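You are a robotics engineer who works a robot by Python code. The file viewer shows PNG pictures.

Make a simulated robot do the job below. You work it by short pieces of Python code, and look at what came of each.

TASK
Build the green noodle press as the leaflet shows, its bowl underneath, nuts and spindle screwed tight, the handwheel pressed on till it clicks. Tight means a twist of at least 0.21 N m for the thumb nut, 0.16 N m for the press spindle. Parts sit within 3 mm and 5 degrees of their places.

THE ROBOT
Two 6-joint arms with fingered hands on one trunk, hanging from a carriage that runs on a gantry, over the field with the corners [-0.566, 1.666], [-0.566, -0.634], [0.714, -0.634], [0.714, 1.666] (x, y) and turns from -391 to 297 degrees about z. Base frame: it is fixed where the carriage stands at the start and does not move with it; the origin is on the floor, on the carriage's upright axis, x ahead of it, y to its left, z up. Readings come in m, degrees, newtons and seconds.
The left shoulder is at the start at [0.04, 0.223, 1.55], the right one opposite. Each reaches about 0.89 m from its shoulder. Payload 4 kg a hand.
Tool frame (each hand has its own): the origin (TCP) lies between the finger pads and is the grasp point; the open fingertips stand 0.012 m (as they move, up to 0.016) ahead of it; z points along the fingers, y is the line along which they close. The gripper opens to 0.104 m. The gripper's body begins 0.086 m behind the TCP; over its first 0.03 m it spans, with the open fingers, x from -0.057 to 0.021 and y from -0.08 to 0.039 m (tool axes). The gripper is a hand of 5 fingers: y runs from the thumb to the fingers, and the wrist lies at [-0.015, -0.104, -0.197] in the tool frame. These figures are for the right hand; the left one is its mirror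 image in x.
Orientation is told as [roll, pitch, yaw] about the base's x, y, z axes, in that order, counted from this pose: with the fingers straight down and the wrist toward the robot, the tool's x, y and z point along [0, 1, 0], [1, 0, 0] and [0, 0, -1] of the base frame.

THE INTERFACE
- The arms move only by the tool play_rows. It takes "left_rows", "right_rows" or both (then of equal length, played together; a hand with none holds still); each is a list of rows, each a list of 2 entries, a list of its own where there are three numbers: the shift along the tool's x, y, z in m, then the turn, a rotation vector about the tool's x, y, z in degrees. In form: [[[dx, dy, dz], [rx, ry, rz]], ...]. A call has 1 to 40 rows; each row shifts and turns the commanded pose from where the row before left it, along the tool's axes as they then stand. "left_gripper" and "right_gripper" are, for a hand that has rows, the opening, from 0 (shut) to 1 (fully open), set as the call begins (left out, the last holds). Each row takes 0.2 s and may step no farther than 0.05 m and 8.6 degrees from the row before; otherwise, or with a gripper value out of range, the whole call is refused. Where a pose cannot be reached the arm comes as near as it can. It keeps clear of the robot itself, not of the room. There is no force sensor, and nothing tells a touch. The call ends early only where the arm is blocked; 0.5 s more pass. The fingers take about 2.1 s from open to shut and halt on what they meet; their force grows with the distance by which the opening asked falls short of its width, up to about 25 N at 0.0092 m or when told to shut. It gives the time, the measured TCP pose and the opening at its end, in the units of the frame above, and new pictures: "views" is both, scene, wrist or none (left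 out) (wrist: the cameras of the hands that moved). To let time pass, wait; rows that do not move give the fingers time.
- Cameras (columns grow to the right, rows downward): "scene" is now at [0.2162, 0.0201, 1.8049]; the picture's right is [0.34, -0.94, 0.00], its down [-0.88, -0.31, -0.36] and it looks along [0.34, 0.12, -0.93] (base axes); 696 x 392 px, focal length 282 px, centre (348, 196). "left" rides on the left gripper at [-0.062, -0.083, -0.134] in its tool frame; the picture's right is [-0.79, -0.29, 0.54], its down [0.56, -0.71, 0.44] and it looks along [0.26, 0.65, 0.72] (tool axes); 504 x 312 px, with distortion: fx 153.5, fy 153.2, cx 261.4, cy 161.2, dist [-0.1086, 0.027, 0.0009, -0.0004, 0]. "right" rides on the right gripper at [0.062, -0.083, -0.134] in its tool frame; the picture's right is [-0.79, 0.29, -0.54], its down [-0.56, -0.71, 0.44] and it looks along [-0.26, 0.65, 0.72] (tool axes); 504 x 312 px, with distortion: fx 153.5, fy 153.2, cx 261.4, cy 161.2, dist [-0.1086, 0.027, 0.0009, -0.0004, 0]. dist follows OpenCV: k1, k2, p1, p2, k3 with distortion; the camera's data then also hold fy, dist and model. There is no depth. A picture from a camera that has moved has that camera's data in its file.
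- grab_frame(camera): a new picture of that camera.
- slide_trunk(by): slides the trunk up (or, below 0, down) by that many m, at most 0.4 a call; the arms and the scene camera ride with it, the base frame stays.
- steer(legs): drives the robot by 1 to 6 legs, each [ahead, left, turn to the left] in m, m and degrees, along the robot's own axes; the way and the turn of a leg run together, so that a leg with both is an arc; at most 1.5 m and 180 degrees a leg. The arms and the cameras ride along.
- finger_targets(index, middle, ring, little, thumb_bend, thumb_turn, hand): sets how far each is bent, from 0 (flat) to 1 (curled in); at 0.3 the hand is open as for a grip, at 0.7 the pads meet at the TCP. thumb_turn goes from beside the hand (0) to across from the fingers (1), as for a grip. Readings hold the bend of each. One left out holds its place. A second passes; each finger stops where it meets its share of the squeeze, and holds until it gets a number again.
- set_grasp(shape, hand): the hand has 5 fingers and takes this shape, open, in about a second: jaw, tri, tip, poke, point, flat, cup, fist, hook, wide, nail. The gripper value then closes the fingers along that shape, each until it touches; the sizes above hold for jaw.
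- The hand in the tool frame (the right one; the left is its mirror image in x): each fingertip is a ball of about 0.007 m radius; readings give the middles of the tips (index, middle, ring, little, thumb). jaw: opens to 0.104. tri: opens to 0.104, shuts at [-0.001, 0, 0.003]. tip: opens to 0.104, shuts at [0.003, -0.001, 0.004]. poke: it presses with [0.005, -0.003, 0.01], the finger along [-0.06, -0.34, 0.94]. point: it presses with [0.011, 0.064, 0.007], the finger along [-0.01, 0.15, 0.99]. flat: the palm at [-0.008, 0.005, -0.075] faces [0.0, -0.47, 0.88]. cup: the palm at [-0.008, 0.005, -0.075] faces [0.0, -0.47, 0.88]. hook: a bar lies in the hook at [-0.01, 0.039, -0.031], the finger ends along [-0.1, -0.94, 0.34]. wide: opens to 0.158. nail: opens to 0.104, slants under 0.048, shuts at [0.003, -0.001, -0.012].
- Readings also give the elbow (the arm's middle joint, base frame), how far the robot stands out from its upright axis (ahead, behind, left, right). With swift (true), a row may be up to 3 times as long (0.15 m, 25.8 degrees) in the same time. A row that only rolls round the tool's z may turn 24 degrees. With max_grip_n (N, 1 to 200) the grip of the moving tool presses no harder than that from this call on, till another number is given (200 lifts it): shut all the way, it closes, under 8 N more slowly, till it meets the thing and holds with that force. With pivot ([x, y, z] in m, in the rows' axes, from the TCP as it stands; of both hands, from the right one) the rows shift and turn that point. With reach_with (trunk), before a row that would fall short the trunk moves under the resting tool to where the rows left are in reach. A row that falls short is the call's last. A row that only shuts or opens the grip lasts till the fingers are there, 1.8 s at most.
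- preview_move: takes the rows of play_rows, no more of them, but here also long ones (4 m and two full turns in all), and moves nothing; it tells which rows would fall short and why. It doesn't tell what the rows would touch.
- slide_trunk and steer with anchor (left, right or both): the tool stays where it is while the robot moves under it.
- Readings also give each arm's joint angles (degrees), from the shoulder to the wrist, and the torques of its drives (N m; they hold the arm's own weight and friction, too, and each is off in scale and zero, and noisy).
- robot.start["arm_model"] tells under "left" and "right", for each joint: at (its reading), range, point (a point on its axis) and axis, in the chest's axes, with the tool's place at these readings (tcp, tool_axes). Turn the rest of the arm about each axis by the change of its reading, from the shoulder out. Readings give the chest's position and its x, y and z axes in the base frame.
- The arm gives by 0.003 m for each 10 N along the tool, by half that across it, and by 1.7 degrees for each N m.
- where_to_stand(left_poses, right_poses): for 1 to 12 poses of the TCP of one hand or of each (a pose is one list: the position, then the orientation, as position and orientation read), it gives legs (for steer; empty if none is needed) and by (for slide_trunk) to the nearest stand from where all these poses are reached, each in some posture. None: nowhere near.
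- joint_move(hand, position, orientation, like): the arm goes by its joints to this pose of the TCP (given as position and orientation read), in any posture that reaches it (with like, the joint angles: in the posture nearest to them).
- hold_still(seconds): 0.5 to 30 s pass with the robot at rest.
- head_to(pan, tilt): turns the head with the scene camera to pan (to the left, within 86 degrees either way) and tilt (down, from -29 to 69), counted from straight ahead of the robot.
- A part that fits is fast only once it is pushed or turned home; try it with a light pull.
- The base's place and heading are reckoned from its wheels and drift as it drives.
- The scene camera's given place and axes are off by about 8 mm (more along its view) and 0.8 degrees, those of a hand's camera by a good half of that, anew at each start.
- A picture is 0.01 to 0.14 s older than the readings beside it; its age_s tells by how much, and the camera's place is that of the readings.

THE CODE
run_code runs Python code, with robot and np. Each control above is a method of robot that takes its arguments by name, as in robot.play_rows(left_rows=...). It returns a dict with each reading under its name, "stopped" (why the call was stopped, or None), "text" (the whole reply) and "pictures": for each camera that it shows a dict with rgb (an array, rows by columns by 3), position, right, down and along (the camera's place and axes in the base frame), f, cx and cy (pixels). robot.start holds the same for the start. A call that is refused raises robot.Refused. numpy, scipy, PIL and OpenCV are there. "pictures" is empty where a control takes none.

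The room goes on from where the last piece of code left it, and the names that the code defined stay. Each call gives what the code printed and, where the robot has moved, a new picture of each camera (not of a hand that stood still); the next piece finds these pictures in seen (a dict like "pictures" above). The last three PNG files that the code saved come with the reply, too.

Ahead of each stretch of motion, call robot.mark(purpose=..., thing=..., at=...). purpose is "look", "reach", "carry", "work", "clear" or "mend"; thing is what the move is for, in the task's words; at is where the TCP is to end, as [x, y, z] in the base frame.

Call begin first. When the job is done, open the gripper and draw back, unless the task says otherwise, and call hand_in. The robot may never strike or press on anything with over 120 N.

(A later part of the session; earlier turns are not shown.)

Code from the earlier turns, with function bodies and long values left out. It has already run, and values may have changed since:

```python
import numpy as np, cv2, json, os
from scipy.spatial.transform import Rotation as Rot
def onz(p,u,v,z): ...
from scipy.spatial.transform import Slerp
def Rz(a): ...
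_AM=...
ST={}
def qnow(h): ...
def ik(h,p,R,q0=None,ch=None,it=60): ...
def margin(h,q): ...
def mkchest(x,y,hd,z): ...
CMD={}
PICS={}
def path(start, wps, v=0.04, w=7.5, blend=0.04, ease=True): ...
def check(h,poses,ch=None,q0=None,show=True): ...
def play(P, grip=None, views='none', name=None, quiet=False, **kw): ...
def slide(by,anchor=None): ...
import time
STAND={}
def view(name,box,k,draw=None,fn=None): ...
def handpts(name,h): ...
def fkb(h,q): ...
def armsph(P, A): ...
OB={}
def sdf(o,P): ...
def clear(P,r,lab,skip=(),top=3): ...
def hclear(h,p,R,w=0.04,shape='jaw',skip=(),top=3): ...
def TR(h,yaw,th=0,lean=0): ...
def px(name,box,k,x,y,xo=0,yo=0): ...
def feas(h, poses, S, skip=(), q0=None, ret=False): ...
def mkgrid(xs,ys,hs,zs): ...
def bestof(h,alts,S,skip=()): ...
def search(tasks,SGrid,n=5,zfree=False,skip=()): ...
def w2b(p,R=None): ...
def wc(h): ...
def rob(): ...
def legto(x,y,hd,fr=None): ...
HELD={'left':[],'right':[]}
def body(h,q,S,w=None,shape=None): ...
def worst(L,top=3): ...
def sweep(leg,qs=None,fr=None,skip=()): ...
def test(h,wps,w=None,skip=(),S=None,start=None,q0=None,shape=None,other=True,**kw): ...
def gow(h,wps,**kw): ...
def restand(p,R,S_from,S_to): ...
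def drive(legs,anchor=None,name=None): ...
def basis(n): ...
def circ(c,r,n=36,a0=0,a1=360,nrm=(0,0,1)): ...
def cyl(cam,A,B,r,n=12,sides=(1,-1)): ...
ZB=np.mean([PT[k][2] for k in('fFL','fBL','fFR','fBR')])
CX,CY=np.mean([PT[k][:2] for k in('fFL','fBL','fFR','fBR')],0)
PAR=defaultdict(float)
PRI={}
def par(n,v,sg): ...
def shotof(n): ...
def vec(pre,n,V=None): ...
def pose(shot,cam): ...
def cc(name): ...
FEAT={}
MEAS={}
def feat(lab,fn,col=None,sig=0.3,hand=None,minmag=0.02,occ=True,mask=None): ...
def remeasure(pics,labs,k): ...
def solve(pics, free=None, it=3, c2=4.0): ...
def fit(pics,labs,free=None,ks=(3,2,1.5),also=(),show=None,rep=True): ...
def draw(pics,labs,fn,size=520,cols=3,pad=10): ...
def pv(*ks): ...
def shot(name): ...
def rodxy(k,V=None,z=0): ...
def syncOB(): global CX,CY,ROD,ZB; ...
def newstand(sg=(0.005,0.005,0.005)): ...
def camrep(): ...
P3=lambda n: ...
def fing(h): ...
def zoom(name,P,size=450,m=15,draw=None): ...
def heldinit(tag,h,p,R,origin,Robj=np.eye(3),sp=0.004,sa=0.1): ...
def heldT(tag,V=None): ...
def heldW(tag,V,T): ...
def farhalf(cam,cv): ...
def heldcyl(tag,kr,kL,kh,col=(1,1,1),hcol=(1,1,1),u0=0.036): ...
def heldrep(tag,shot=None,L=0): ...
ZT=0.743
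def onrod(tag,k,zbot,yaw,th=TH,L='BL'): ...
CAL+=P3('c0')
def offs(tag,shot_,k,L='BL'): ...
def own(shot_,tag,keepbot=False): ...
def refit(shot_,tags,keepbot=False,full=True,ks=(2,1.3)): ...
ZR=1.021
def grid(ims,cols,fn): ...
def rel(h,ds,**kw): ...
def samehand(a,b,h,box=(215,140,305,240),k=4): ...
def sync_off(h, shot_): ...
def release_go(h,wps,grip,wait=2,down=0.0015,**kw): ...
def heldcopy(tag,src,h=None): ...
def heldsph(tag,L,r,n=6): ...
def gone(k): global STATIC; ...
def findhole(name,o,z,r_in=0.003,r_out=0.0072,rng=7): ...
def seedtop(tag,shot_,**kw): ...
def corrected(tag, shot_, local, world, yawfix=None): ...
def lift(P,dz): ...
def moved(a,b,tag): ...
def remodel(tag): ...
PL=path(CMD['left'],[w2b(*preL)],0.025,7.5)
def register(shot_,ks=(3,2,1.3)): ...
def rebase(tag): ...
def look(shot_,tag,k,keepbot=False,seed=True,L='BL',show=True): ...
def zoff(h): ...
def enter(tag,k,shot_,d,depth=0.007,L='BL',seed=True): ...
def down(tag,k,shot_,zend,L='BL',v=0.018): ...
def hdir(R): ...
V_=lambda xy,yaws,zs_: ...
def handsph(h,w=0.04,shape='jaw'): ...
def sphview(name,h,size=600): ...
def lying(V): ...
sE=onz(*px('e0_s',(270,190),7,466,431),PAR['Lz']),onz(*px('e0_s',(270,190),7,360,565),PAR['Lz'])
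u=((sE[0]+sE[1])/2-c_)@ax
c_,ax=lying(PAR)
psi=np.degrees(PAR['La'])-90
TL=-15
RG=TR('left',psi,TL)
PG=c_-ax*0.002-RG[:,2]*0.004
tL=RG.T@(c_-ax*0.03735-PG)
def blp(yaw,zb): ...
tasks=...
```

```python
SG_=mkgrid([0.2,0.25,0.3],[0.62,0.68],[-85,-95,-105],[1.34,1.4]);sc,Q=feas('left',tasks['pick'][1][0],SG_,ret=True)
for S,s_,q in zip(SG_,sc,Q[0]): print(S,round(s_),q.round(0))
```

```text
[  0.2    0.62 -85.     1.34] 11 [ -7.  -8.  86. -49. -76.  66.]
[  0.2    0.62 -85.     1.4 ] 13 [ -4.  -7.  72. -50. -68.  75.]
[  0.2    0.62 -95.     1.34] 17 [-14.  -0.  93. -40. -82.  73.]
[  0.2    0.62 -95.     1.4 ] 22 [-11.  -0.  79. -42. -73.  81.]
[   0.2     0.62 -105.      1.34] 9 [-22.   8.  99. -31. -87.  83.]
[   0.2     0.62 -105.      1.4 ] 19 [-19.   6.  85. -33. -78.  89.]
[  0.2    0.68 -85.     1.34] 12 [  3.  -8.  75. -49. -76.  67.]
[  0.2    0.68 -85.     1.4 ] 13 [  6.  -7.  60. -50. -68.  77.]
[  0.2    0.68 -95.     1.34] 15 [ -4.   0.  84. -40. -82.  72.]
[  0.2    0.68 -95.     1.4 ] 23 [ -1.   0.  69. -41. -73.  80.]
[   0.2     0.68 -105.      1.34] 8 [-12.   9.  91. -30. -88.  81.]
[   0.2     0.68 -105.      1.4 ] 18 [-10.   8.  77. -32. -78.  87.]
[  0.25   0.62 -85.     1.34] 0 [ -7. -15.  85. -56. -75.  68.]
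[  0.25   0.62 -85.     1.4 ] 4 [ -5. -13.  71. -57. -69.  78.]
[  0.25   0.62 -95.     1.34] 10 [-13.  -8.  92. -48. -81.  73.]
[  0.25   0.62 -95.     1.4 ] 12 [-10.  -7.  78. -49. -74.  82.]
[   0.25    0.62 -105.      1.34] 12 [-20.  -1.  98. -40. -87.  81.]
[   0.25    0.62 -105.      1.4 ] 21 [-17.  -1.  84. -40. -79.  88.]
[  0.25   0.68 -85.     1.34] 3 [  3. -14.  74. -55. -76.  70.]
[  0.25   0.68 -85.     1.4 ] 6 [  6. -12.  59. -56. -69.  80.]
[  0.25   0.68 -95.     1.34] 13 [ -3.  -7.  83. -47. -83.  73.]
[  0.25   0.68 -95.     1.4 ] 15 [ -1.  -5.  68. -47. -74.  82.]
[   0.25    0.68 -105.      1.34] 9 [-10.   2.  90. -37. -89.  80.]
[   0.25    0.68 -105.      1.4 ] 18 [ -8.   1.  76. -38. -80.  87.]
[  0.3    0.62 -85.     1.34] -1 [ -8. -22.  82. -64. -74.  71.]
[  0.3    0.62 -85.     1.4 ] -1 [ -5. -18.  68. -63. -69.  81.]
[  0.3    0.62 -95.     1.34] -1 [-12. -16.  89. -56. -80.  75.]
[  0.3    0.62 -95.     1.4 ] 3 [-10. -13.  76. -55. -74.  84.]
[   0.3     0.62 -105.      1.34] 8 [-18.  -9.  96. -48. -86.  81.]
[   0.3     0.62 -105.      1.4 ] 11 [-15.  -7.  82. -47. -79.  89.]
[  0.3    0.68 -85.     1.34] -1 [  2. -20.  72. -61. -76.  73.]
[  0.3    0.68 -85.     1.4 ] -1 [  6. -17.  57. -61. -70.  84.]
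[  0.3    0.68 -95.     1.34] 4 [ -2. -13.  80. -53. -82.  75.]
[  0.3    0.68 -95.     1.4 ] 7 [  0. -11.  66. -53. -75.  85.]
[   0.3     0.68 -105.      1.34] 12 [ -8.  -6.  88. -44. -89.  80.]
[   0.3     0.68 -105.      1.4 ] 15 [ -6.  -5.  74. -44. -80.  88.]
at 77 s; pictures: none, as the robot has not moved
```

```python
SP_=np.array([0.23,0.64,-97,rob()[3]]);leg=legto(*SP_[:3]);sweep(leg)
OB['lying']=('b',c_,[0.0374,0.0097,0.0097],Rz(np.degrees(PAR['La'])))
robot.mark(purpose="mend",thing="black spacer",at=[float(v) for v in PG])
drive([leg]);newstand();shot('e2');register('e2')
p,R=wc('left');mid=Slerp([0,1],Rot.from_matrix([R,RG]))(0.6).as_matrix()
wl=[(np.array([0.535,0.315,1.06]),mid),(PG+[0,0.015,0.13],RG),(PG+[0,0,0.04],RG)]
q=test('left',wl,w=0.044);test('left',[(PG,RG)],start=wl[-1],q0=q,w=0.044,skip=('lying',))
```

```text
sweep left [(0.0712, 'rodBR', 'f3'), (0.0713, 'rodBL', 'f3'), (0.1156, 'rodFR', 'd3')]
sweep right [(0.1796, 'leaf3', 'f1'), (0.2137, 'plunger', 't1'), (0.2848, 'Y4', 'd1')]
left t 78.5 p [0.5059 0.1195 1.1139] o [-39.6  -2.  -86.6] w 0.0001 | off mm [0. 0. 0.] deg [0. 0. 0.]
right t 78.5 p [0.0312 0.1262 1.0903] o [  40.     0.3 -101.2] w 0.0446 | off mm [0. 0. 0.] deg [0. 0. 0.]
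robot [0.2309, 0.6386, -96.4] stand 6 []
e2_s 338 med 0.12 jit [-0.   0.1  0.5] [-0.01 -0.    0.  ]
e2_l 180 med 0.13 jit [-0.3  0.8  0.3] [-0.03  0.06 -0.03]
e2_r 350 med 0.26 jit [ 0.3 -1.1 -0.7] [-0.07  0.1  -0.06]
stand 6 [-0.3  0.7] -0.009
left rows 15 err 0.2752 margin 0 jump 28 q5 -35 other 0.370 [-66. 147. 119.  43. -56. 172.] [(-0.005, 'rodFR', 't0'), (0.0295, 'rodBR', 't4'), (0.0635, 'rodBL', 'f1')]
left rows 2 err 0.3301 margin 0 jump 1 q5 -56 other 0.429 [-66. 147. 116.  42. -56. 172.] [(0.0077, 'rodBR', 't4'), (0.0502, 'rodFR', 'thb'), (0.0584, 'rodBL', 'd1')]
at 79 s; pictures: scene, right, left
```

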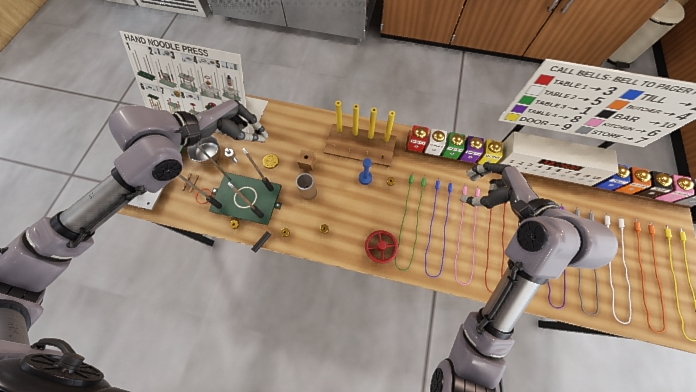

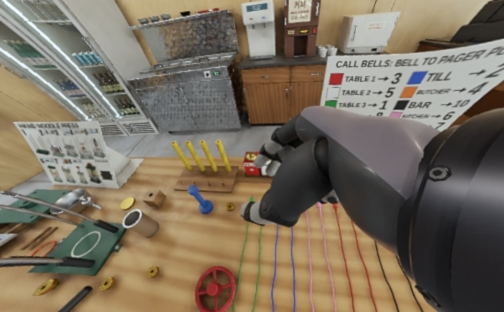

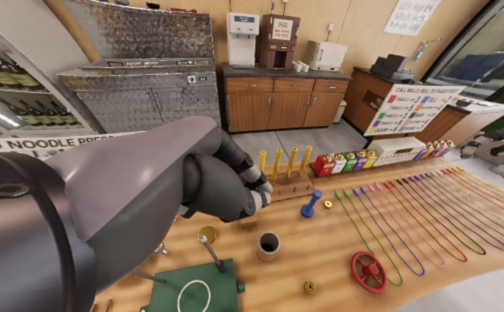

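```python
lib=r'''
def plan(h,goal,w=None,start=None,q0=None,S=None,skip=(),want=0.03,shape=None,held=True,qg=None,gens=70,seed=0,v=0.04,wdeg=7.5,show=True,other=True):
    S=rob() if S is None else S;ch=mkchest(*S);start=start or wc(h)
    qa,_=ik(h,*start,qnow(h) if q0 is None else q0,ch)
    qb,e=ik(h,*goal,np.array([10,20,70,0,-45,0.]) if qg is None else qg,ch)
    if e>1e-3 or qb[4]>0: qb,e=ik(h,*goal,qa,ch)
    if e>1e-3: raise RuntimeError('goal unreachable %s %s'%(e,qb))
    Ph,rh,lh=handsph(h,ST[h+'_grip_width'] if w is None else w,shape or ST[h+'_shape'])
    if held and HELD[h]: Ph=np.vstack([Ph,[a for a,_ in HELD[h]]]);rh=np.r_[rh,[b for _,b in HELD[h]]]
    o='left' if h=='right' else 'right';Po,ro,_=body(o,qnow(o),S);k=np.r_[np.arange(0,len(Po)-13,5),np.arange(len(Po)-13,len(Po))];Po,ro=Po[k],ro[k]+0.01
    c,C=ch;g=_AM[h]['rng'];obs=[ob for n,ob in OB.items() if n not in skip]
    def bez(Z,n):
        t=np.linspace(0,1,n)[None,:,None];c1=qa+(qb-qa)/3+Z[:,:6];c2=qa+2*(qb-qa)/3+Z[:,6:]
        return (1-t)**3*qa+3*t*(1-t)**2*c1[:,None]+3*t*t*(1-t)*c2[:,None]+t**3*qb
    def ev(Z,n=22,full=False):
        Q=bez(Z,n);m=len(Z);x,X,P,A=fkb(h,Q.reshape(-1,6));x=x@C.T+c;X=C@X
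        Pa,ra,_=armsph(P@C.T+c,A@C.T);B=np.concatenate([x[:,None]+np.einsum('nij,kj->nki',X,Ph),Pa],1).astype(np.float32);r=np.r_[rh,ra].astype(np.float32)
        lo,hi=B.min((0,1))-0.1,B.max((0,1))+0.1
        cl=np.full(len(B),1.)
        for ob in obs:
            if ob[0]=='c' and (ob[1]+ob[3]<lo[0] or ob[1]-ob[3]>hi[0] or ob[2]+ob[3]<lo[1] or ob[2]-ob[3]>hi[1] or ob[5]<lo[2]): continue
            cl=np.minimum(cl,(sdf(ob,B)-r).min(1))
        if other: cl=np.minimum(cl,(np.linalg.norm(B[:,::4,None]-Po[None,None],axis=3)-r[::4,None]-ro).min((1,2))-0.02)
        cl=cl.reshape(m,n);x=x.reshape(m,n,3);X=X.reshape(m,n,3,3)
        L=np.linalg.norm(np.diff(x,axis=1),axis=2);tr=np.einsum('mnij,mnij->mn',X[:,1:],X[:,:-1]);an=np.arccos(np.clip((tr-1)/2,-1,1))
        d0=np.linalg.norm(x-x[:,:1],axis=2);d1=np.linalg.norm(x-x[:,-1:],axis=2)
        need=np.minimum(want,np.minimum(cl[:,:1]+0.25*d0,cl[:,-1:]+0.25*d1))
        mg=np.minimum(Q-g[:,0],g[:,1]-Q).min(2);m0=min(8,mg[0,0],mg[0,-1]);s0=min(18,-qa[4],-qb[4])
        cost=np.hypot(L,0.15*an).sum(1)+0.0003*np.abs(np.diff(Q,axis=1)).sum((1,2))+40*np.maximum(0,need-cl).max(1)+4*np.maximum(0,need-cl).sum(1)+0.05*np.maximum(0,m0-mg).max(1)+0.03*np.maximum(0,Q[...,4]+s0).max(1)
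        return (cost,cl,x,X,mg,Q,L,an,need) if full else cost
    rng=np.random.default_rng(seed);mu=np.zeros(12);Cv=np.diag(np.tile([25,25,25,25,25,25.],2)**2);best=(ev(mu[None])[0],mu)
    for it in range(gens):
        Z=rng.multivariate_normal(mu,Cv,36);Z[0]=best[1];cs=ev(Z);i=np.argsort(cs)[:9];wt=np.log(9.5)-np.log(np.arange(1,10));wt/=wt.sum()
        if cs[i[0]]<best[0]: best=(cs[i[0]],Z[i[0]].copy())
        D=Z[i]-mu;Cv=0.75*Cv+0.25*(D.T*wt)@D+1e-3*np.eye(12);mu=wt@Z[i]
    cost,cl,x,X,mg,Q,L,an,need=[a[0] for a in ev(best[1][None],80,True)]
    t=np.linspace(0,1,80)[:,None];x=x+(1-t)*(start[0]-x[0])+t*(goal[0]-x[-1])
    sc=np.r_[0,np.cumsum(np.maximum(np.maximum(L/v,np.degrees(an)/wdeg),np.abs(np.diff(Q,axis=0)).max(1)/16))];N=sc[-1]
    n=int(np.ceil(N+1.2));wts=np.ones(n);wts[0]=0.5;wts[-1]=0.4;ts=np.cumsum(wts)/wts.sum()*N;sl=Slerp(sc,Rot.from_matrix(X))
    ps=[(np.array([np.interp(u,sc,x[:,i]) for i in range(3)]),sl(min(u,N)).as_matrix()) for u in ts];ps[-1]=(np.array(goal[0],float),goal[1])
    if show: print(h,'plan rows',n,'len %.2f (direct %.2f) minclear %.3f lack %.3f margin %.0f q5 %.0f'%(L.sum(),np.linalg.norm(goal[0]-start[0]),cl.min(),(need-cl).max(),mg.min(),Q[:,4].max()),'q',qb.round(0))
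    PL[h]=dict(q=qb,lack=float((need-cl).max()),margin=float(mg.min()))
    return ps
PL={}
def seq(start,*parts,**kw):
    out=[];cur=start
    for p_ in parts:
        if isinstance(p_,tuple): p_=path(cur,[p_],**kw)
        out+=p_;cur=out[-1]
    return out
def run(h,ps,grip=None,**kw):
    ps=[w2b(*x) for x in ps];e,m,j,q=check(h,ps,show=False)
    if e>0.003 or j>35: print('NOT MOVED',e,m,j,q);raise RuntimeError('unreachable')
    return play({h:ps},grip,**kw)
def audit(h,ps,w=None,skip=(),S=None,q0=None,shape=None):
    S=rob() if S is None else S;q=qnow(h) if q0 is None else q0;L=[];we=0;wm_=999;wj=0;q5=-999
    for p,R in ps:
        q2,e=ik(h,p,R,q,mkchest(*S));we=max(we,e);wm_=min(wm_,margin(h,q2));wj=max(wj,np.abs(q2-q).max());q=q2;q5=max(q5,-abs(q[4]));L.append(clear(*body(h,q,S,w,shape),skip))
    print(h,'rows',len(ps),'err %.4f margin %.0f jump %.0f q5 %.0f'%(we,wm_,wj,q5),q.round(0),worst(L));return q
'''
open('lib10.py','w').write(lib); exec(lib)
fit(['e2_s','e2_r'],['lying.c'],free=lambda k:k in('Lx','Ly','La'),ks=(2,1.5),also=['e0_s'],rep=False);c2_,ax2=lying(PAR);print(c2_-c_,np.degrees(PAR['La']))
t0=time.time();ps=plan('left',(PG+[0,0,0.04],RG),w=0.044);print(time.time()-t0);q=audit('left',ps,0.044);print(np.array([p for p,_ in ps])[::2])
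audit('left',path(ps[-1],[(PG,RG)]),0.044,q0=q,skip=('lying',))
```

```text
[0.004  0.0099 0.    ] 65.71791786942299
left plan rows 14 len 0.41 (direct 0.37) minclear 0.023 lack 0.005 margin 12 q5 -44 q [-10.  -3.  86. -44. -80.  77.]
20.34924340248108
left rows 14 err 0.0000 margin 12 jump 14 q5 -51 [-10.  -3.  86. -44. -80.  77.] [(0.0229, 'SFR', 'f0'), (0.0273, 'lying', 't0'), (0.0288, 'rodFR', 'f0')]
[[0.5031 0.1244 1.1006]
 [0.4686 0.1525 1.0364]
 [0.4604 0.1848 0.9916]
 [0.4671 0.2214 0.9548]
 [0.476  0.2597 0.9153]
 [0.491  0.2878 0.8636]
 [0.539  0.2947 0.8051]]
left rows 2 err 0.0000 margin 20 jump 5 q5 -75 [ -9.  -3.  77. -44. -75.  82.] [(0.001, 'table', 't0'), (0.0187, 'base', 'd0'), (0.023, 'SFR', 'f0')]
at 79 s; pictures: none, as the robot has not moved
```

```python
PAR['Lx'],PAR['Ly']=c_[:2]
run('left',ps,0.42);shot('e3');refit('e3',[],full=False)
feat('lying.a',lambda V,c:circ(lying(V)[0]-lying(V)[1]*V['BL']/2,V['Br'],20,nrm=lying(V)[1]),(1,1,1),mask=lambda cam,cv:(cv[2][:,2]>0.5)&(np.abs((cam['position']-cv[0][0])@lying(PAR)[1])<0.3*np.linalg.norm(cam['position']-cv[0][0])))
feat('lying.b',lambda V,c:circ(lying(V)[0]+lying(V)[1]*V['BL']/2,V['Br'],20,nrm=lying(V)[1]),(1,1,1),mask=lambda cam,cv:(cv[2][:,2]>0.5)&((cam['position']-cv[0][0])@lying(PAR)[1]<0))
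OB.pop('lying');par('Lx',c_[0],0.002);par('Ly',c_[1],0.002)
for n in P3('e3'): PICS[n]['obs'].pop('lying',None)
fit(P3('e3'),['lying.c'],free=lambda k:k in('Lx','Ly','La','Lz'),ks=(2,1.5),also=['e0_s','e0_r','e2_r'],rep=False);pv('Lx','Ly','La','Lz')
c_,ax=lying(PAR);p,R=pose('e3','left');print('spacer in tool',(R.T@(c_+[0,0,0.04]-p)*1000).round(1),R.T@ax)
draw(P3('e3'),['lying.c'],'a.png',size=400,pad=25)
```

```text
left t 81.8 p [0.5527 0.2956 0.7963] o [ 15.    0.1 -23.7] w 0.043 | off mm [ 0.3  1.6 -0.3] deg [0.04 0.09 0.12]
e3_s 452 med 0.11 jit [-0.3  0.2  0.9] [-0.02 -0.03  0.01]
e3_l 160 med 0.39 jit [-0.4  0.1  2.9] [-0.1  -0.   -0.17]
e3_r 338 med 0.26 jit [ 0.2 -1.2 -0.6] [-0.08  0.05 -0.06]
Lx=0.5536(0.8) Ly=0.2975(1.8) La=1.1553(3.7) Lz=0.7509(0.3)
spacer in tool [-1.2  1.5  8.5] [ 0.9661 -0.0026  0.2581]
at 82 s; pictures: scene, left, a.png
```

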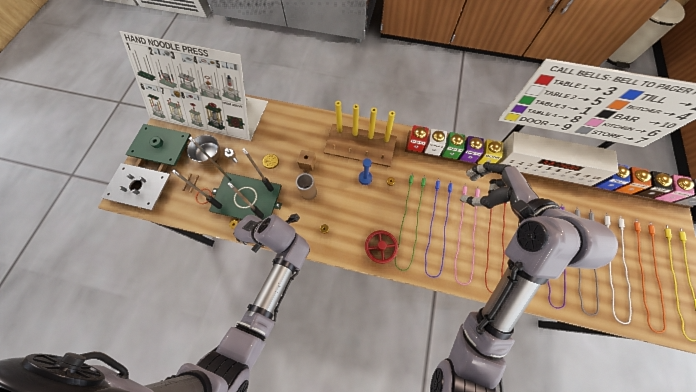

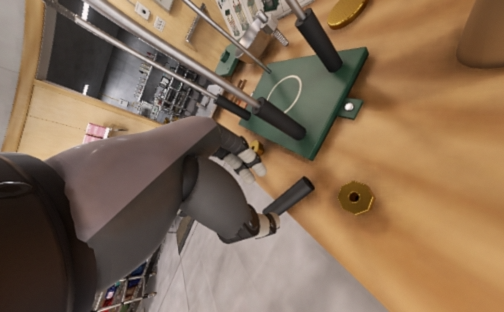

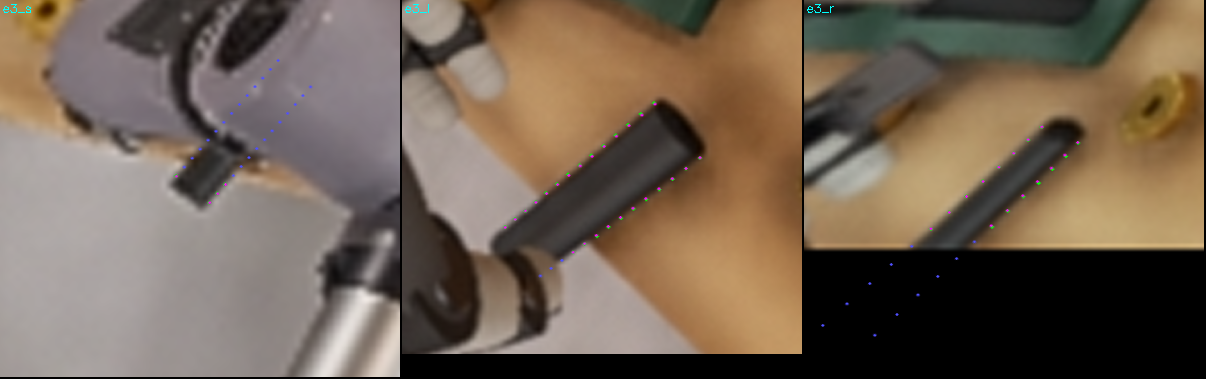

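```python
print(CAL)
NEW=['c1_l','c1_r','c3_r','c4_r','c4_s','c5_r','c7_r','c9_r','d0_s','d0_l','d0_r','d1_l','d2_l','d3_l','e0_s','e0_l','e0_r','e2_s','e2_l','e3_l','e3_s']
for k in [k for k in MEAS if k[1].startswith('HB')and k[0][:2]!='b3']: MEAS.pop(k)
for k in [k for k in MEAS if k[1].startswith('HB')]: MEAS.pop(k)
CAL=list(dict.fromkeys(CAL+NEW));t0=time.time();B=solve(CAL,it=4);print(time.time()-t0);camrep()
def picrep(B,pics):
    for n in pics:
        r=np.concatenate([b[2]*FEAT[b[1]]['sig'] for b in B if b[0]==n]+[np.zeros(0)]);j=vec('j:%s:%s:'%(shotof(n),PICS[n]['cam']),6)
        if len(r): print(n,len(r),'med %.2f'%np.median(np.abs(r)),'jit',(j[:3]*1000).round(1),np.degrees(j[3:]).round(2))
picrep(B,[n for n in CAL if n[-1]!='s']);pv('cx','cy','zb','dx','dy','Bz','Nz','Lz','Dz','Oz','tz','gz','ba','bb','ri','ro','rr');print({k:(v*1000).round(1) for k,v in STAND.items()})
for n in('e3_l','d2_l','c9_r'):
    print(n,[(b[1],len(b[2]),round(float(np.median(b[2]*FEAT[b[1]]['sig'])),2)) for b in B if b[0]==n])
```

```text
['0_s', '0_l', '0_r', '1_s', '1_l', '1_r', 'lf1_l', 'lf2_l', 'lf2_s', 'p1b_s', 'p1b_l', 'p1b_r', 'b0_s', 'b0_l', 'b0_r', 'b1_s', 'b1_l', 'b1_r', 'b3_s', 'b3_l', 'b3_r', 'c0_s', 'c0_l', 'c0_r']
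18.949985027313232
scene [ 0.8 -1.4  1.5] [-0.02 -0.43 -0.05] -0.0022 [0.4 0.6 0.9 0.3 0.4 0.7]
left [ 0.1 -1.4  6.3] [-0.26  0.35  0.17] -0.0022 [0.4 0.6 0.5 0.5 0.7 0.7]
right [4.1 7.9 0.4] [-0.66 -0.22  0.11] -0.0011 [0.4 0.5 0.5 0.5 0.7 0.7]
0_l 406 med 0.17 jit [-0.5  0.  -0.7] [0.04 0.01 0.03]
0_r 140 med 0.16 jit [-0.6  0.2  0.6] [-0.06  0.   -0.01]
1_l 314 med 0.15 jit [ 0.4  0.5 -0.8] [0.01 0.06 0.06]
1_r 286 med 0.11 jit [-0.7  0.6  0.2] [-0.07 -0.02 -0.03]
lf1_l 18 med 0.07 jit [ 0.1 -0.3  0. ] [-0.01  0.01  0.02]
lf2_l 15 med 0.21 jit [ 0.5 -0.2  0.4] [-0.   -0.01 -0.  ]
p1b_l 336 med 0.15 jit [ 0.7  0.5 -0.2] [ 0.04 -0.04 -0.05]
p1b_r 312 med 0.21 jit [-0.3 -0.5  0. ] [ 0.02  0.02 -0.02]
b0_l 112 med 0.08 jit [ 0.4 -0.2  0.1] [-0.03 -0.01  0.04]
b0_r 453 med 0.27 jit [ 0.8 -0.4  0.9] [-0.    0.08 -0.07]
b1_l 61 med 0.14 jit [ 1.1 -0.4 -0.8] [-0.02 -0.11 -0.05]
b1_r 211 med 0.24 jit [-1.2  0.2  1. ] [ 0.06  0.1  -0.12]
b3_l 96 med 0.11 jit [-0.8  0.4  0.2] [-0.04  0.03  0.04]
b3_r 450 med 0.20 jit [-0.2 -0.7  0.7] [-0.08  0.06  0.13]
c0_l 332 med 0.19 jit [-0.8 -0.7 -0.5] [ 0.07  0.01 -0.01]
c0_r 67 med 0.13 jit [-0.4 -0.2 -0. ] [-0.01  0.03 -0.03]
c1_l 359 med 0.18 jit [-1.  -1.2 -0.5] [ 0.11  0.04 -0.02]
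c1_r 287 med 0.14 jit [ 1.1  0.2 -1.1] [-0.04 -0.07  0.03]
c3_r 255 med 0.28 jit [-0.   0.3 -0.1] [-0.02 -0.04 -0.02]
c4_r 305 med 0.25 jit [-0.5  1.  -0.2] [-0.04 -0.09 -0.03]
c5_r 252 med 0.13 jit [ 0.4 -0.3 -0.3] [-0.03  0.01  0.07]
c7_r 248 med 0.12 jit [-0.2  0.1 -0.7] [-0.05  0.08  0.05]
c9_r 246 med 0.25 jit [0.6 0.2 0.1] [ 0.07 -0.08  0.04]
d0_l 290 med 0.12 jit [ 0.2  0.1 -0. ] [-0.02  0.02 -0.03]
d0_r 385 med 0.19 jit [-0.  -0.4 -0.2] [ 0.03 -0.03  0.  ]
d1_l 258 med 0.12 jit [ 0.4 -0.9  0.6] [-0.06  0.01  0.09]
d2_l 209 med 0.25 jit [-0.2  0.4  1.2] [ 0.   -0.02 -0.07]
d3_l 299 med 0.20 jit [0.  0.4 0.3] [ 0.04 -0.03 -0.  ]
e0_l 300 med 0.15 jit [ 0.3  0.  -0.1] [0.05 0.   0.03]
e0_r 362 med 0.18 jit [ 0.1 -1.  -0.8] [-0.01 -0.08  0.05]
e2_l 180 med 0.11 jit [-0.1  0.5  0.1] [-0.02  0.03 -0.03]
e3_l 185 med 0.26 jit [ 0.5 -0.3  1.5] [-0.11  0.01 -0.14]
cx=0.6588(0.4) cy=0.1651(0.4) zb=0.7547(0.6) dx=0.0750(0.1) dy=0.0500(0.0) Bz=0.8151(0.6) Nz=0.7595(0.6) Lz=0.7515(0.7) Dz=0.7506(0.6) Oz=0.7445(0.6) tz=0.7691(0.6) gz=0.7731(0.6) ba=0.1045(0.1) bb=0.0749(0.1) ri=0.0345(0.0) ro=0.0398(0.0) rr=0.0037(0.0)
{0: array([-0.7, -0.7, -0.1]), 2: array([-0.7, -0.5,  0.1]), 3: array([-0.2, -0.6, -0.2]), 4: array([-0.5, -0.4, -0.1]), 5: array([-0.8,  0.1,  0.4]), 6: array([-1. ,  0.8, -0.1])}
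e3_l [('base.L', 5, 0.23), ('base.B', 5, 0.59), ('base.ro', 13, 0.27), ('base.ri', 15, 0.04), ('rodFL.c', 11, 0.23), ('rodBL.c', 9, 0.73), ('rodFR.c', 7, 0.87), ('green.L', 8, 0.07), ('green.B', 3, -0.08), ('green.hFL', 6, -0.64), ('green.hBL', 6, -0.72), ('green.hFR', 8, 0.02), ('steel.L', 6, -0.13), ('steel.F', 3, 0.69), ('steel.B', 7, -0.11), ('steel.hFL', 5, 1.05), ('steel.hFR', 5, -0.31), ('steel.hBR', 7, -0.33), ('steel.H', 11, -0.28), ('green.H', 6, -0.09), ('N2.h', 6, -0.31), ('die.o', 8, -0.15), ('lying.c', 25, -0.07)]
d2_l [('base.L', 4, -0.02), ('base.B', 8, 0.39), ('base.ro', 24, 0.74), ('base.ri', 23, -0.77), ('rodFL.c', 10, -0.03), ('rodBL.c', 16, -0.17), ('rodBR.c', 3, -0.47), ('green.L', 8, -0.1), ('green.B', 8, 0.01), ('green.hFL', 8, -0.18), ('green.hBL', 5, -0.14), ('green.hFR', 8, -0.06), ('green.hBR', 8, -0.07), ('steel.L', 4, -0.01), ('steel.B', 6, 0.05), ('steel.hBL', 7, -0.17), ('steel.H', 9, -0.05), ('green.H', 12, 0.01), ('N1.h', 7, -0.29), ('block.h', 7, -0.26), ('die.o', 20, -0.23), ('base.R', 4, 0.21)]
c9_r [('base.L', 6, 0.14), ('base.ro', 10, 0.3), ('base.ri', 10, -0.32), ('rodFL.c', 15, 0.45), ('rodFR.c', 10, 0.29), ('rodBR.c', 8, 0.15), ('green.L', 8, 0.14), ('green.B', 8, 0.11), ('green.hFL', 8, -0.62), ('green.hBL', 7, -0.78), ('green.hFR', 8, -0.27), ('steel.L', 8, -0.2), ('steel.F', 8, 0.19), ('steel.B', 3, 0.04), ('steel.hFL', 8, -0.28), ('steel.hBL', 7, -0.15), ('steel.hFR', 8, -0.26), ('steel.H', 14, 0.08), ('green.H', 12, -0.08), ('B1.c', 12, -0.14), ('B1.t', 10, -0.17), ('N1.h', 8, -0.13), ('N2.h', 8, -0.51), ('oring.o', 15, 0.49), ('oring.i', 15, 0.17), ('B1.h', 12, 0.04)]
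at 82 s; pictures: none, as the robot has not moved
```

```python
dzw=PAR['zb']-ZB;ZR=1.021+PAR['zb']-0.757;ZT=0.741
for k,o in list(OB.items()):
    if o[0]=='c': OB[k]=o[:4]+(o[4]-0.002,o[5]-0.002)
    else: OB[k]=(o[0],np.array(o[1])-[0,0,0.002])+tuple(o[2:])
syncOB();print(ZR,ZB)
c_,ax=lying(PAR);c_[2]=0.7512;p,R=pose('e3','left')
PG=c_-ax*0.001-R[:,2]*0.0037-R[:,1]*(-0.001);d=PG-p;print(d*1000)
rel('left',[d],v=0.015);shot('e4');refit('e4',[],full=False);p,R=pose('e4','left');print('spacer in tool',(R.T@(c_-p)*1000).round(1))
cam=cc('e4_l');view('e4_l',(200,120,330,260),5,[(cyl(cam,c_-ax*0.037,c_+ax*0.037,0.0097,10)[0],(255,0,255))]+handpts('e4_l','left')[:1],'a.png');
```

```text
1.018731593520855 0.7547315935208553
[  0.9388  -1.4479 -43.239 ]
left t 83.0 p [0.5504 0.2944 0.7557] o [ 15.    0.  -23.8] w 0.0428 | off mm [-2.9  1.8  2.4] deg [-0.    0.    0.02]
e4_s 455 med 0.11 jit [-0.2  0.   0.5] [-0.01 -0.02  0.01]
e4_l 138 med 0.33 jit [ 0.2 -0.5  1.1] [-0.19  0.05 -0.04]
e4_r 337 med 0.26 jit [-0.2 -1.2 -0.3] [-0.11  0.04 -0.05]
spacer in tool [2.4 1.2 5.3]
at 83 s; pictures: scene, left, a.png
```

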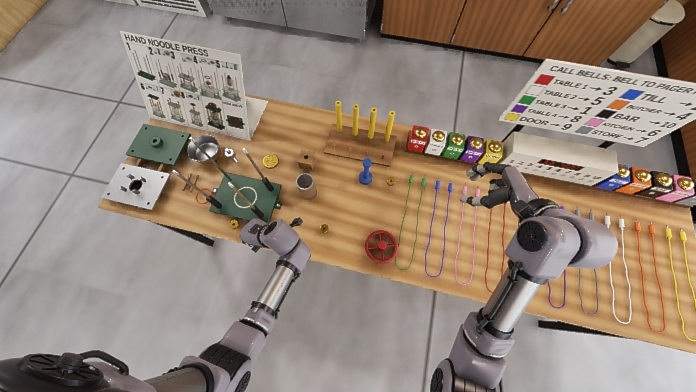

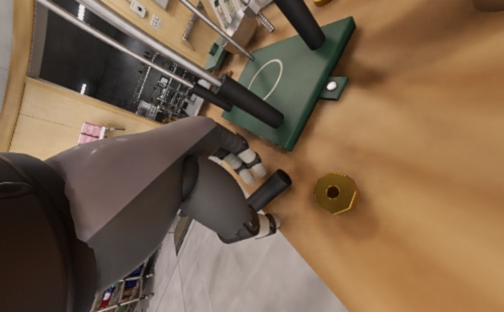

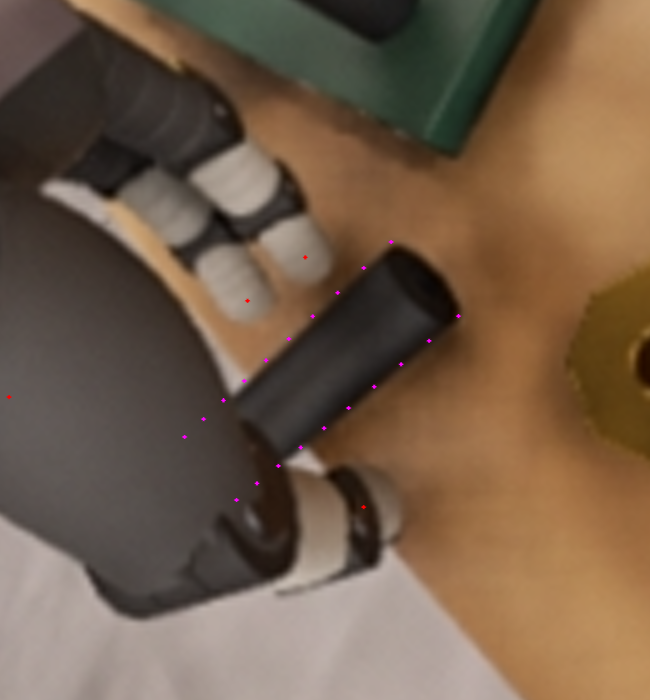

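```python
fing('left')
play({'left':[CMD['left']]*7},grip=0,max_grip_n=12);fing('left')
rel('left',[[0,-0.003,0.018]],v=0.006);fing('left');shot('e5')
view('e5_l',(200,120,330,260),5,handpts('e5_l','left')[:1],'a.png');
```

```text
left w 0.0428 bend [0.53, 0.53, 0.95, 0.96, 0.55, 1.0] tips [[-7.9, 29.0, 4.2], [10.2, 28.3, 4.5], [-0.8, -29.9, 3.3]]
left t 85.9 p [0.55   0.2943 0.7559] o [ 15.    0.  -23.8] w 0.0111 | off mm [-3.3  1.7  2.6] deg [-0.    0.    0.02]
left w 0.0111 bend [0.65, 0.66, 1.0, 1.0, 0.64, 1.0] tips [[-7.1, 11.3, 4.9], [9.5, 12.5, 3.9], [-0.1, -15.9, 2.7]]
left t 87.3 p [0.5531 0.2914 0.7718] o [ 14.9   0.1 -23.7] w 0.0112 | off mm [-0.2  1.8  0.5] deg [-0.05  0.13  0.12]
left w 0.0112 bend [0.65, 0.66, 1.0, 1.0, 0.64, 1.0] tips [[-7.0, 12.1, 4.5], [9.5, 12.5, 3.9], [-0.1, -15.9, 2.7]]
at 87 s; pictures: scene, left, a.png
```

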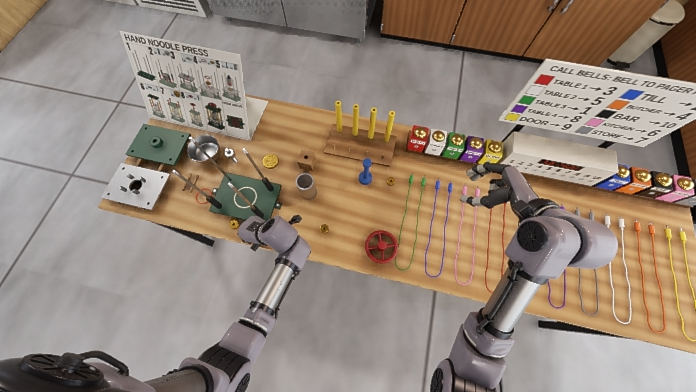

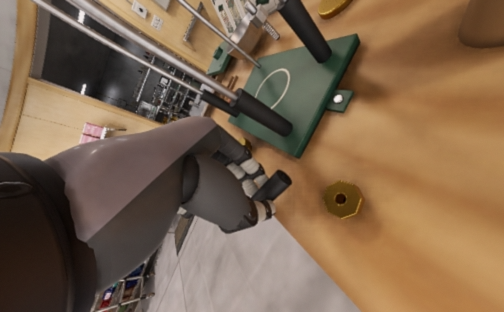

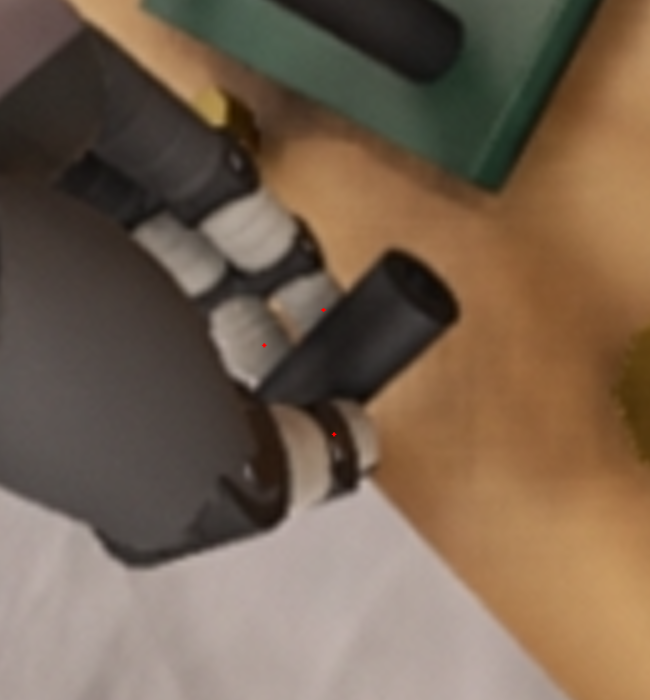

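```python
p,R=pose('e4','left');c_,ax=lying(PAR);c_[2]=0.7512
a_,b_,n_=basis(-ax);heldinit('HB1','left',p,R,c_-ax*0.03735,np.array([a_,b_,n_]).T);PRI['HB1:5']=(0,1e-4)
heldcyl('HB1','Br','BL','Bh',u0=0.05);heldsph('HB1',0.0747,0.0097);print(heldT('HB1'))
feat('HB1.up',(lambda V,cam,T:(lambda o,R:cyl(cam,o-R[:,2]*0.002,o-R[:,2]*0.022,V['Br'],6))(*heldW('HB1',V,T))),(1,1,1),hand='left',occ=False,minmag=0.03)
refit('e5',[],full=False);remeasure(['e5_l'],['HB1.up','HB1.top'],3);solve(['e5_l'],lambda k:k.startswith('HB1'));heldrep('HB1');rebase('HB1')
tasks={'BL':('left',{y:[onrod('HB1','BL',z,y,75) for z in(ZB+0.015,0.9,ZR+0.03)] for y in(-80,-70,-60)}),'bowlP':V_([.855,.0335],(-120,-105),(0.772,0.9)),'bowlI':V_([CX-0.005,CY+0.015],(-96,),(0.787,0.83)),'steelP':V_([PAR['tx'],PAR['ty']],(-90,),(0.767,0.9)),'steelI':V_([CX,CY],(-90,),(0.835,0.95,1.035))}
_=search(tasks,mkgrid(np.arange(0.3,0.56,0.025),np.arange(0.525,0.76,0.025),[-80,-85,-90,-95,-100],[1.3,1.33,1.36]),8)
```

```text
(array([-0.0337,  0.0014, -0.0043]), array([[ 0.0053,  0.2569, -0.9664],
       [ 1.    , -0.0001,  0.0054],
       [ 0.0013, -0.9664, -0.2569]]))
e5_s 452 med 0.11 jit [-0.3  0.   0.6] [-0.02 -0.02  0.01]
e5_l 162 med 0.38 jit [ 0.2 -1.   1.1] [-0.23  0.05 -0.1 ]
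e5_r 338 med 0.26 jit [-0.1 -1.4 -0.3] [-0.1   0.05 -0.04]
HB1 d [-1.4  0.9 -1.6] rot [-3.25  0.3   0.  ] sd [0.77 1.13 0.47] [2.45 1.77 0.01]
[  0.45   0.65 -95.     1.36] 12.9 [('BL', -80, 14), ('bowlP', -105, 23), ('bowlI', -96, 18), ('steelP', -90, 12), ('steelI', -90, 14)]
[   0.5     0.7  -100.      1.36] 12.9 [('BL', -80, 16), ('bowlP', -105, 15), ('bowlI', -96, 16), ('steelP', -90, 15), ('steelI', -90, 12)]
[   0.5      0.725 -100.       1.33 ] 12.5 [('BL', -80, 22), ('bowlP', -105, 12), ('bowlI', -96, 17), ('steelP', -90, 18), ('steelI', -90, 14)]
[  0.425   0.65  -95.      1.36 ] 12.4 [('BL', -80, 12), ('bowlP', -105, 16), ('bowlI', -96, 23), ('steelP', -90, 13), ('steelI', -90, 15)]
[  0.45    0.675 -95.      1.33 ] 11.6 [('BL', -80, 19), ('bowlP', -105, 22), ('bowlI', -96, 18), ('steelP', -90, 16), ('steelI', -90, 11)]
[  0.425   0.625 -90.      1.36 ] 11.5 [('BL', -80, 18), ('bowlP', -105, 20), ('bowlI', -96, 17), ('steelP', -90, 25), ('steelI', -90, 11)]
[  0.4    0.6  -90.     1.36] 11.3 [('BL', -80, 18), ('bowlP', -105, 26), ('bowlI', -96, 21), ('steelP', -90, 16), ('steelI', -90, 11)]
[   0.525    0.75  -100.       1.3  ] 11.1 [('BL', -80, 29), ('bowlP', -105, 13), ('bowlI', -96, 14), ('steelP', -90, 28), ('steelI', -90, 11)]
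{'BL': 35, 'bowlP': 49, 'bowlI': 42, 'steelP': 45, 'steelI': 28}
at 87 s; pictures: none, as the robot has not moved
```

```python
SD_=np.array([0.44,0.64,-93,1.362]);leg=legto(*SD_[:3])
A=onrod('HB1','BL',ZR+0.03,-78,75);preL=restand(*A,SD_,rob());print(preL[0])
ps=plan('left',preL,gens=50,v=0.035,wdeg=7);q=audit('left',ps);sweep(leg,{'left':q})
E=onrod('HB1','BL',ZB+0.012,-78,75);HELD_=HELD['left'];HELD['left']=[];audit('left',path(A,[E],0.02),0.032,S=SD_,q0=q);HELD['left']=HELD_
```

```text
[0.498  0.0976 1.1302]
left plan rows 17 len 0.45 (direct 0.41) minclear 0.016 lack 0.000 margin 17 q5 -23 q [-10.  61. 112. 106. -23.  30.]
left rows 17 err 0.0000 margin 17 jump 15 q5 -23 [-10.  61. 112. 106. -23.  30.] [(0.0232, 'SFR', 'f0'), (0.0254, 'table', 'held'), (0.0259, 'N2', 'held')]
sweep left [(0.0655, 'rodBL', 'f3'), (0.0679, 'rodBR', 'f3'), (0.101, 'rodFL', 'palm')]
sweep right [(0.1816, 'leaf3', 'f1'), (0.2178, 'plunger', 't1'), (0.2877, 'barrel', 't1')]
left rows 16 err 0.0000 margin 33 jump 9 q5 -24 [ 14.  28.  44. 121. -56. -35.] [(0.0118, 'bowl', 'palm'), (0.012, 'rodBL', 't0'), (0.016, 'base', 'f3')]
at 87 s; pictures: none, as the robot has not moved
```

```python
robot.mark(purpose="carry",thing="black spacer",at=[float(v) for v in E[0]])
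def holding(h,wmin=0.004):
    if ST[h+'_grip_width']<wmin: raise RuntimeError('hand is empty')
run('left',ps);fing('left');holding('left');shot('f0')
drive([leg]);newstand();holding('left');slide(-0.04);shot('f1');register('f1');fing('left')
for n in('f0','f1'):
    o,R=heldW('HB1',PAR,pose(n,'left'));Q=np.array([o,o-R[:,2]*0.0747]);globals()['Q'+n]=Q
grid([zoom(n,Qf0 if n[1]=='0' else Qf1,380,15,[([x],(255,0,255)) for x in (Qf0 if n[1]=='0' else Qf1)]) for n in P3('f0')+P3('f1')],3,'a.png')
```

```text
left t 91.2 p [0.4963 0.0972 1.1299] o [-71.8  -0.7 -81.3] w 0.0119 | off mm [-2.7  0.4 -0.3] deg [-0.08 -0.07  0.11]
left w 0.0119 bend [0.65, 0.66, 1.0, 1.0, 0.64, 1.0] tips [[-7.7, 11.1, 5.3], [9.5, 12.5, 3.9], [-0.1, -15.9, 2.7]]
left t 93.1 p [0.737  0.1158 1.1298] o [-71.9  -0.8 -77.8] w 0.0123 | off mm [0. 0. 0.] deg [0. 0. 0.]
right t 93.1 p [0.2714 0.1167 1.0911] o [ 40.    0.3 -98. ] w 0.0446 | off mm [0. 0. 0.] deg [0. 0. 0.]
robot [0.4447, 0.6392, -93.0] stand 7 []
left t 94.2 p [0.7381 0.1154 1.0905] o [-71.9  -0.8 -77.8] w 0.0123 | off mm [0. 0. 0.] deg [0. 0. 0.]
right t 94.2 p [0.272  0.1153 1.0502] o [ 40.    0.3 -98. ] w 0.0446 | off mm [0. 0. 0.] deg [0. 0. 0.]
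chest [0.4436, 0.6403, 1.3608]
f1_s 395 med 0.11 jit [-0.   0.2  0.3] [-0.    0.   -0.01]
f1_l 165 med 0.19 jit [-0.1  0.1  0.7] [ 0.02  0.03 -0.01]
f1_r 353 med 0.19 jit [ 0.2 -0.7  0.7] [-0.   -0.07  0.09]
stand 7 [-0.3  0.1] 0.004
left w 0.0123 bend [0.66, 0.66, 1.0, 1.0, 0.64, 1.0] tips [[-6.1, 11.7, 3.8], [9.5, 12.5, 3.9], [-0.1, -15.9, 2.7]]
at 94 s; pictures: scene, right, left, a.png
```

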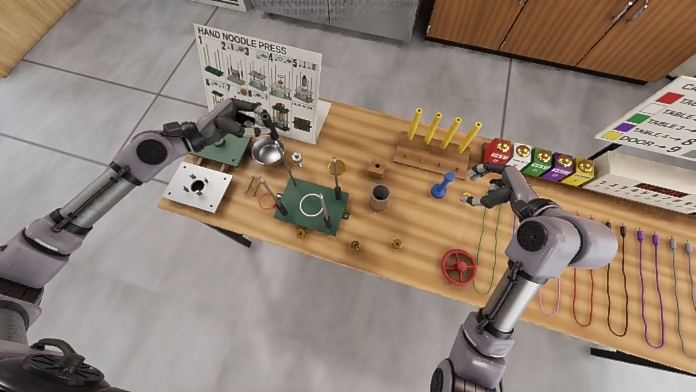

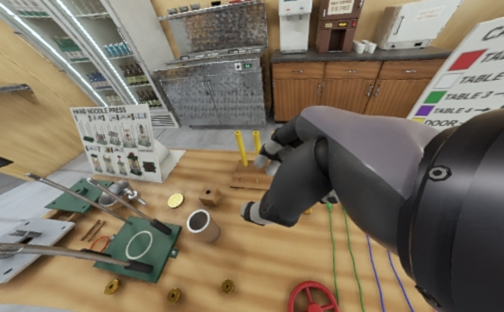

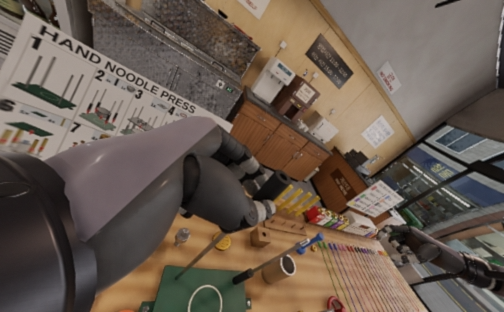

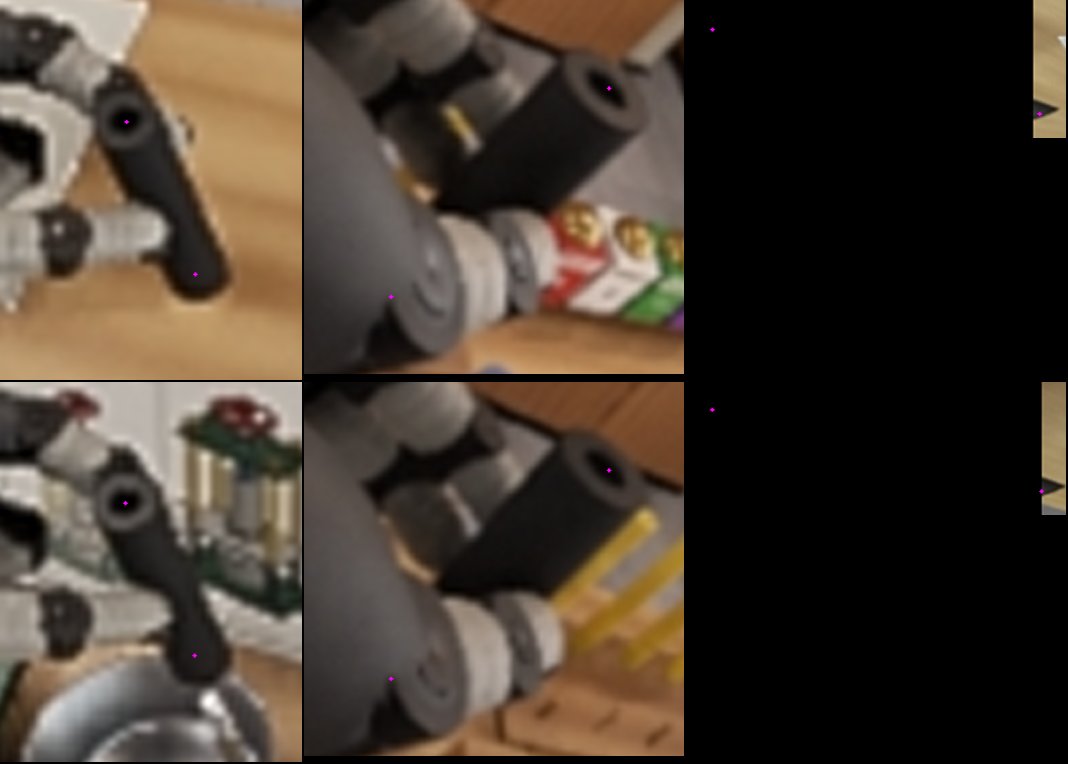

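```python
labs=[l for l in FEAT if l.startswith('HB1.')];refit('f0',[],full=False)
for k in(2.5,1.5,1.2):
    remeasure(['f0_s','f1_s','f0_l','f1_l'],labs,k);own('f0','HB1');own('f1','HB1');solve(P3('f0')+P3('f1'),lambda k:k.startswith('HB1') or k.startswith('j:f'),it=2)
heldrep('HB1');offs('HB1','f1','BL')
T=corrected('HB1','f1',[0,0,-PAR['BL']],rodxy('BL',z=ZR))
gow('left',[lift(T,0.018),lift(T,0.007)],v=0.01,blend=0.005)
d=look('f2','HB1','BL',seed=False);fing('left')
```

```text
f0_s 335 med 0.12 jit [ 0.1 -0.3  0.2] [-0.01 -0.    0.01]
f0_l 44 med 0.14 jit [ 0.7 -0.6  0.4] [-0.04 -0.03 -0.01]
f0_r 336 med 0.25 jit [-0.2 -1.4 -0.2] [-0.1   0.05 -0.05]
HB1 d [ 0.5  0.3 -0.3] rot [-1.39  1.    0.  ] sd [0.19 0.25 0.16] [0.19 0.24 0.01]
HB1 BL bottom-tip mm [-3.57 -0.03 28.11] tilt deg [ 1.53 -0.52]
left t 95.3 p [0.7404 0.1158 1.069 ] o [-70.4  -1.4 -77.9] w 0.0123 | off mm [-0.1 -0.  -0.6] deg [ 0.25 -0.06 -0.07]
f2_s 434 med 0.11 jit [-0.2  0.2  0.2] [ 0.01 -0.   -0.02]
f2_l 197 med 0.16 jit [ 0.3 -0.4 -0.4] [-0.07  0.06 -0.01]
f2_r 368 med 0.17 jit [0.2 0.1 0.9] [-0.06 -0.03  0.07]
HB1 d [-0.2  0.6  0.4] rot [-0.68  0.45 -0.  ] sd [0.24 0.31 0.2 ] [0.27 0.26 0.01]
HB1 BL bottom-tip mm [-0.55  0.16  6.86] tilt deg [ 0.78 -0.44]
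left w 0.0123 bend [0.66, 0.66, 1.0, 1.0, 0.64, 1.0] tips [[-6.1, 11.7, 3.8], [9.5, 12.5, 3.9], [-0.1, -15.9, 2.7]]
at 95 s; pictures: scene, left, b.png, a.png
```

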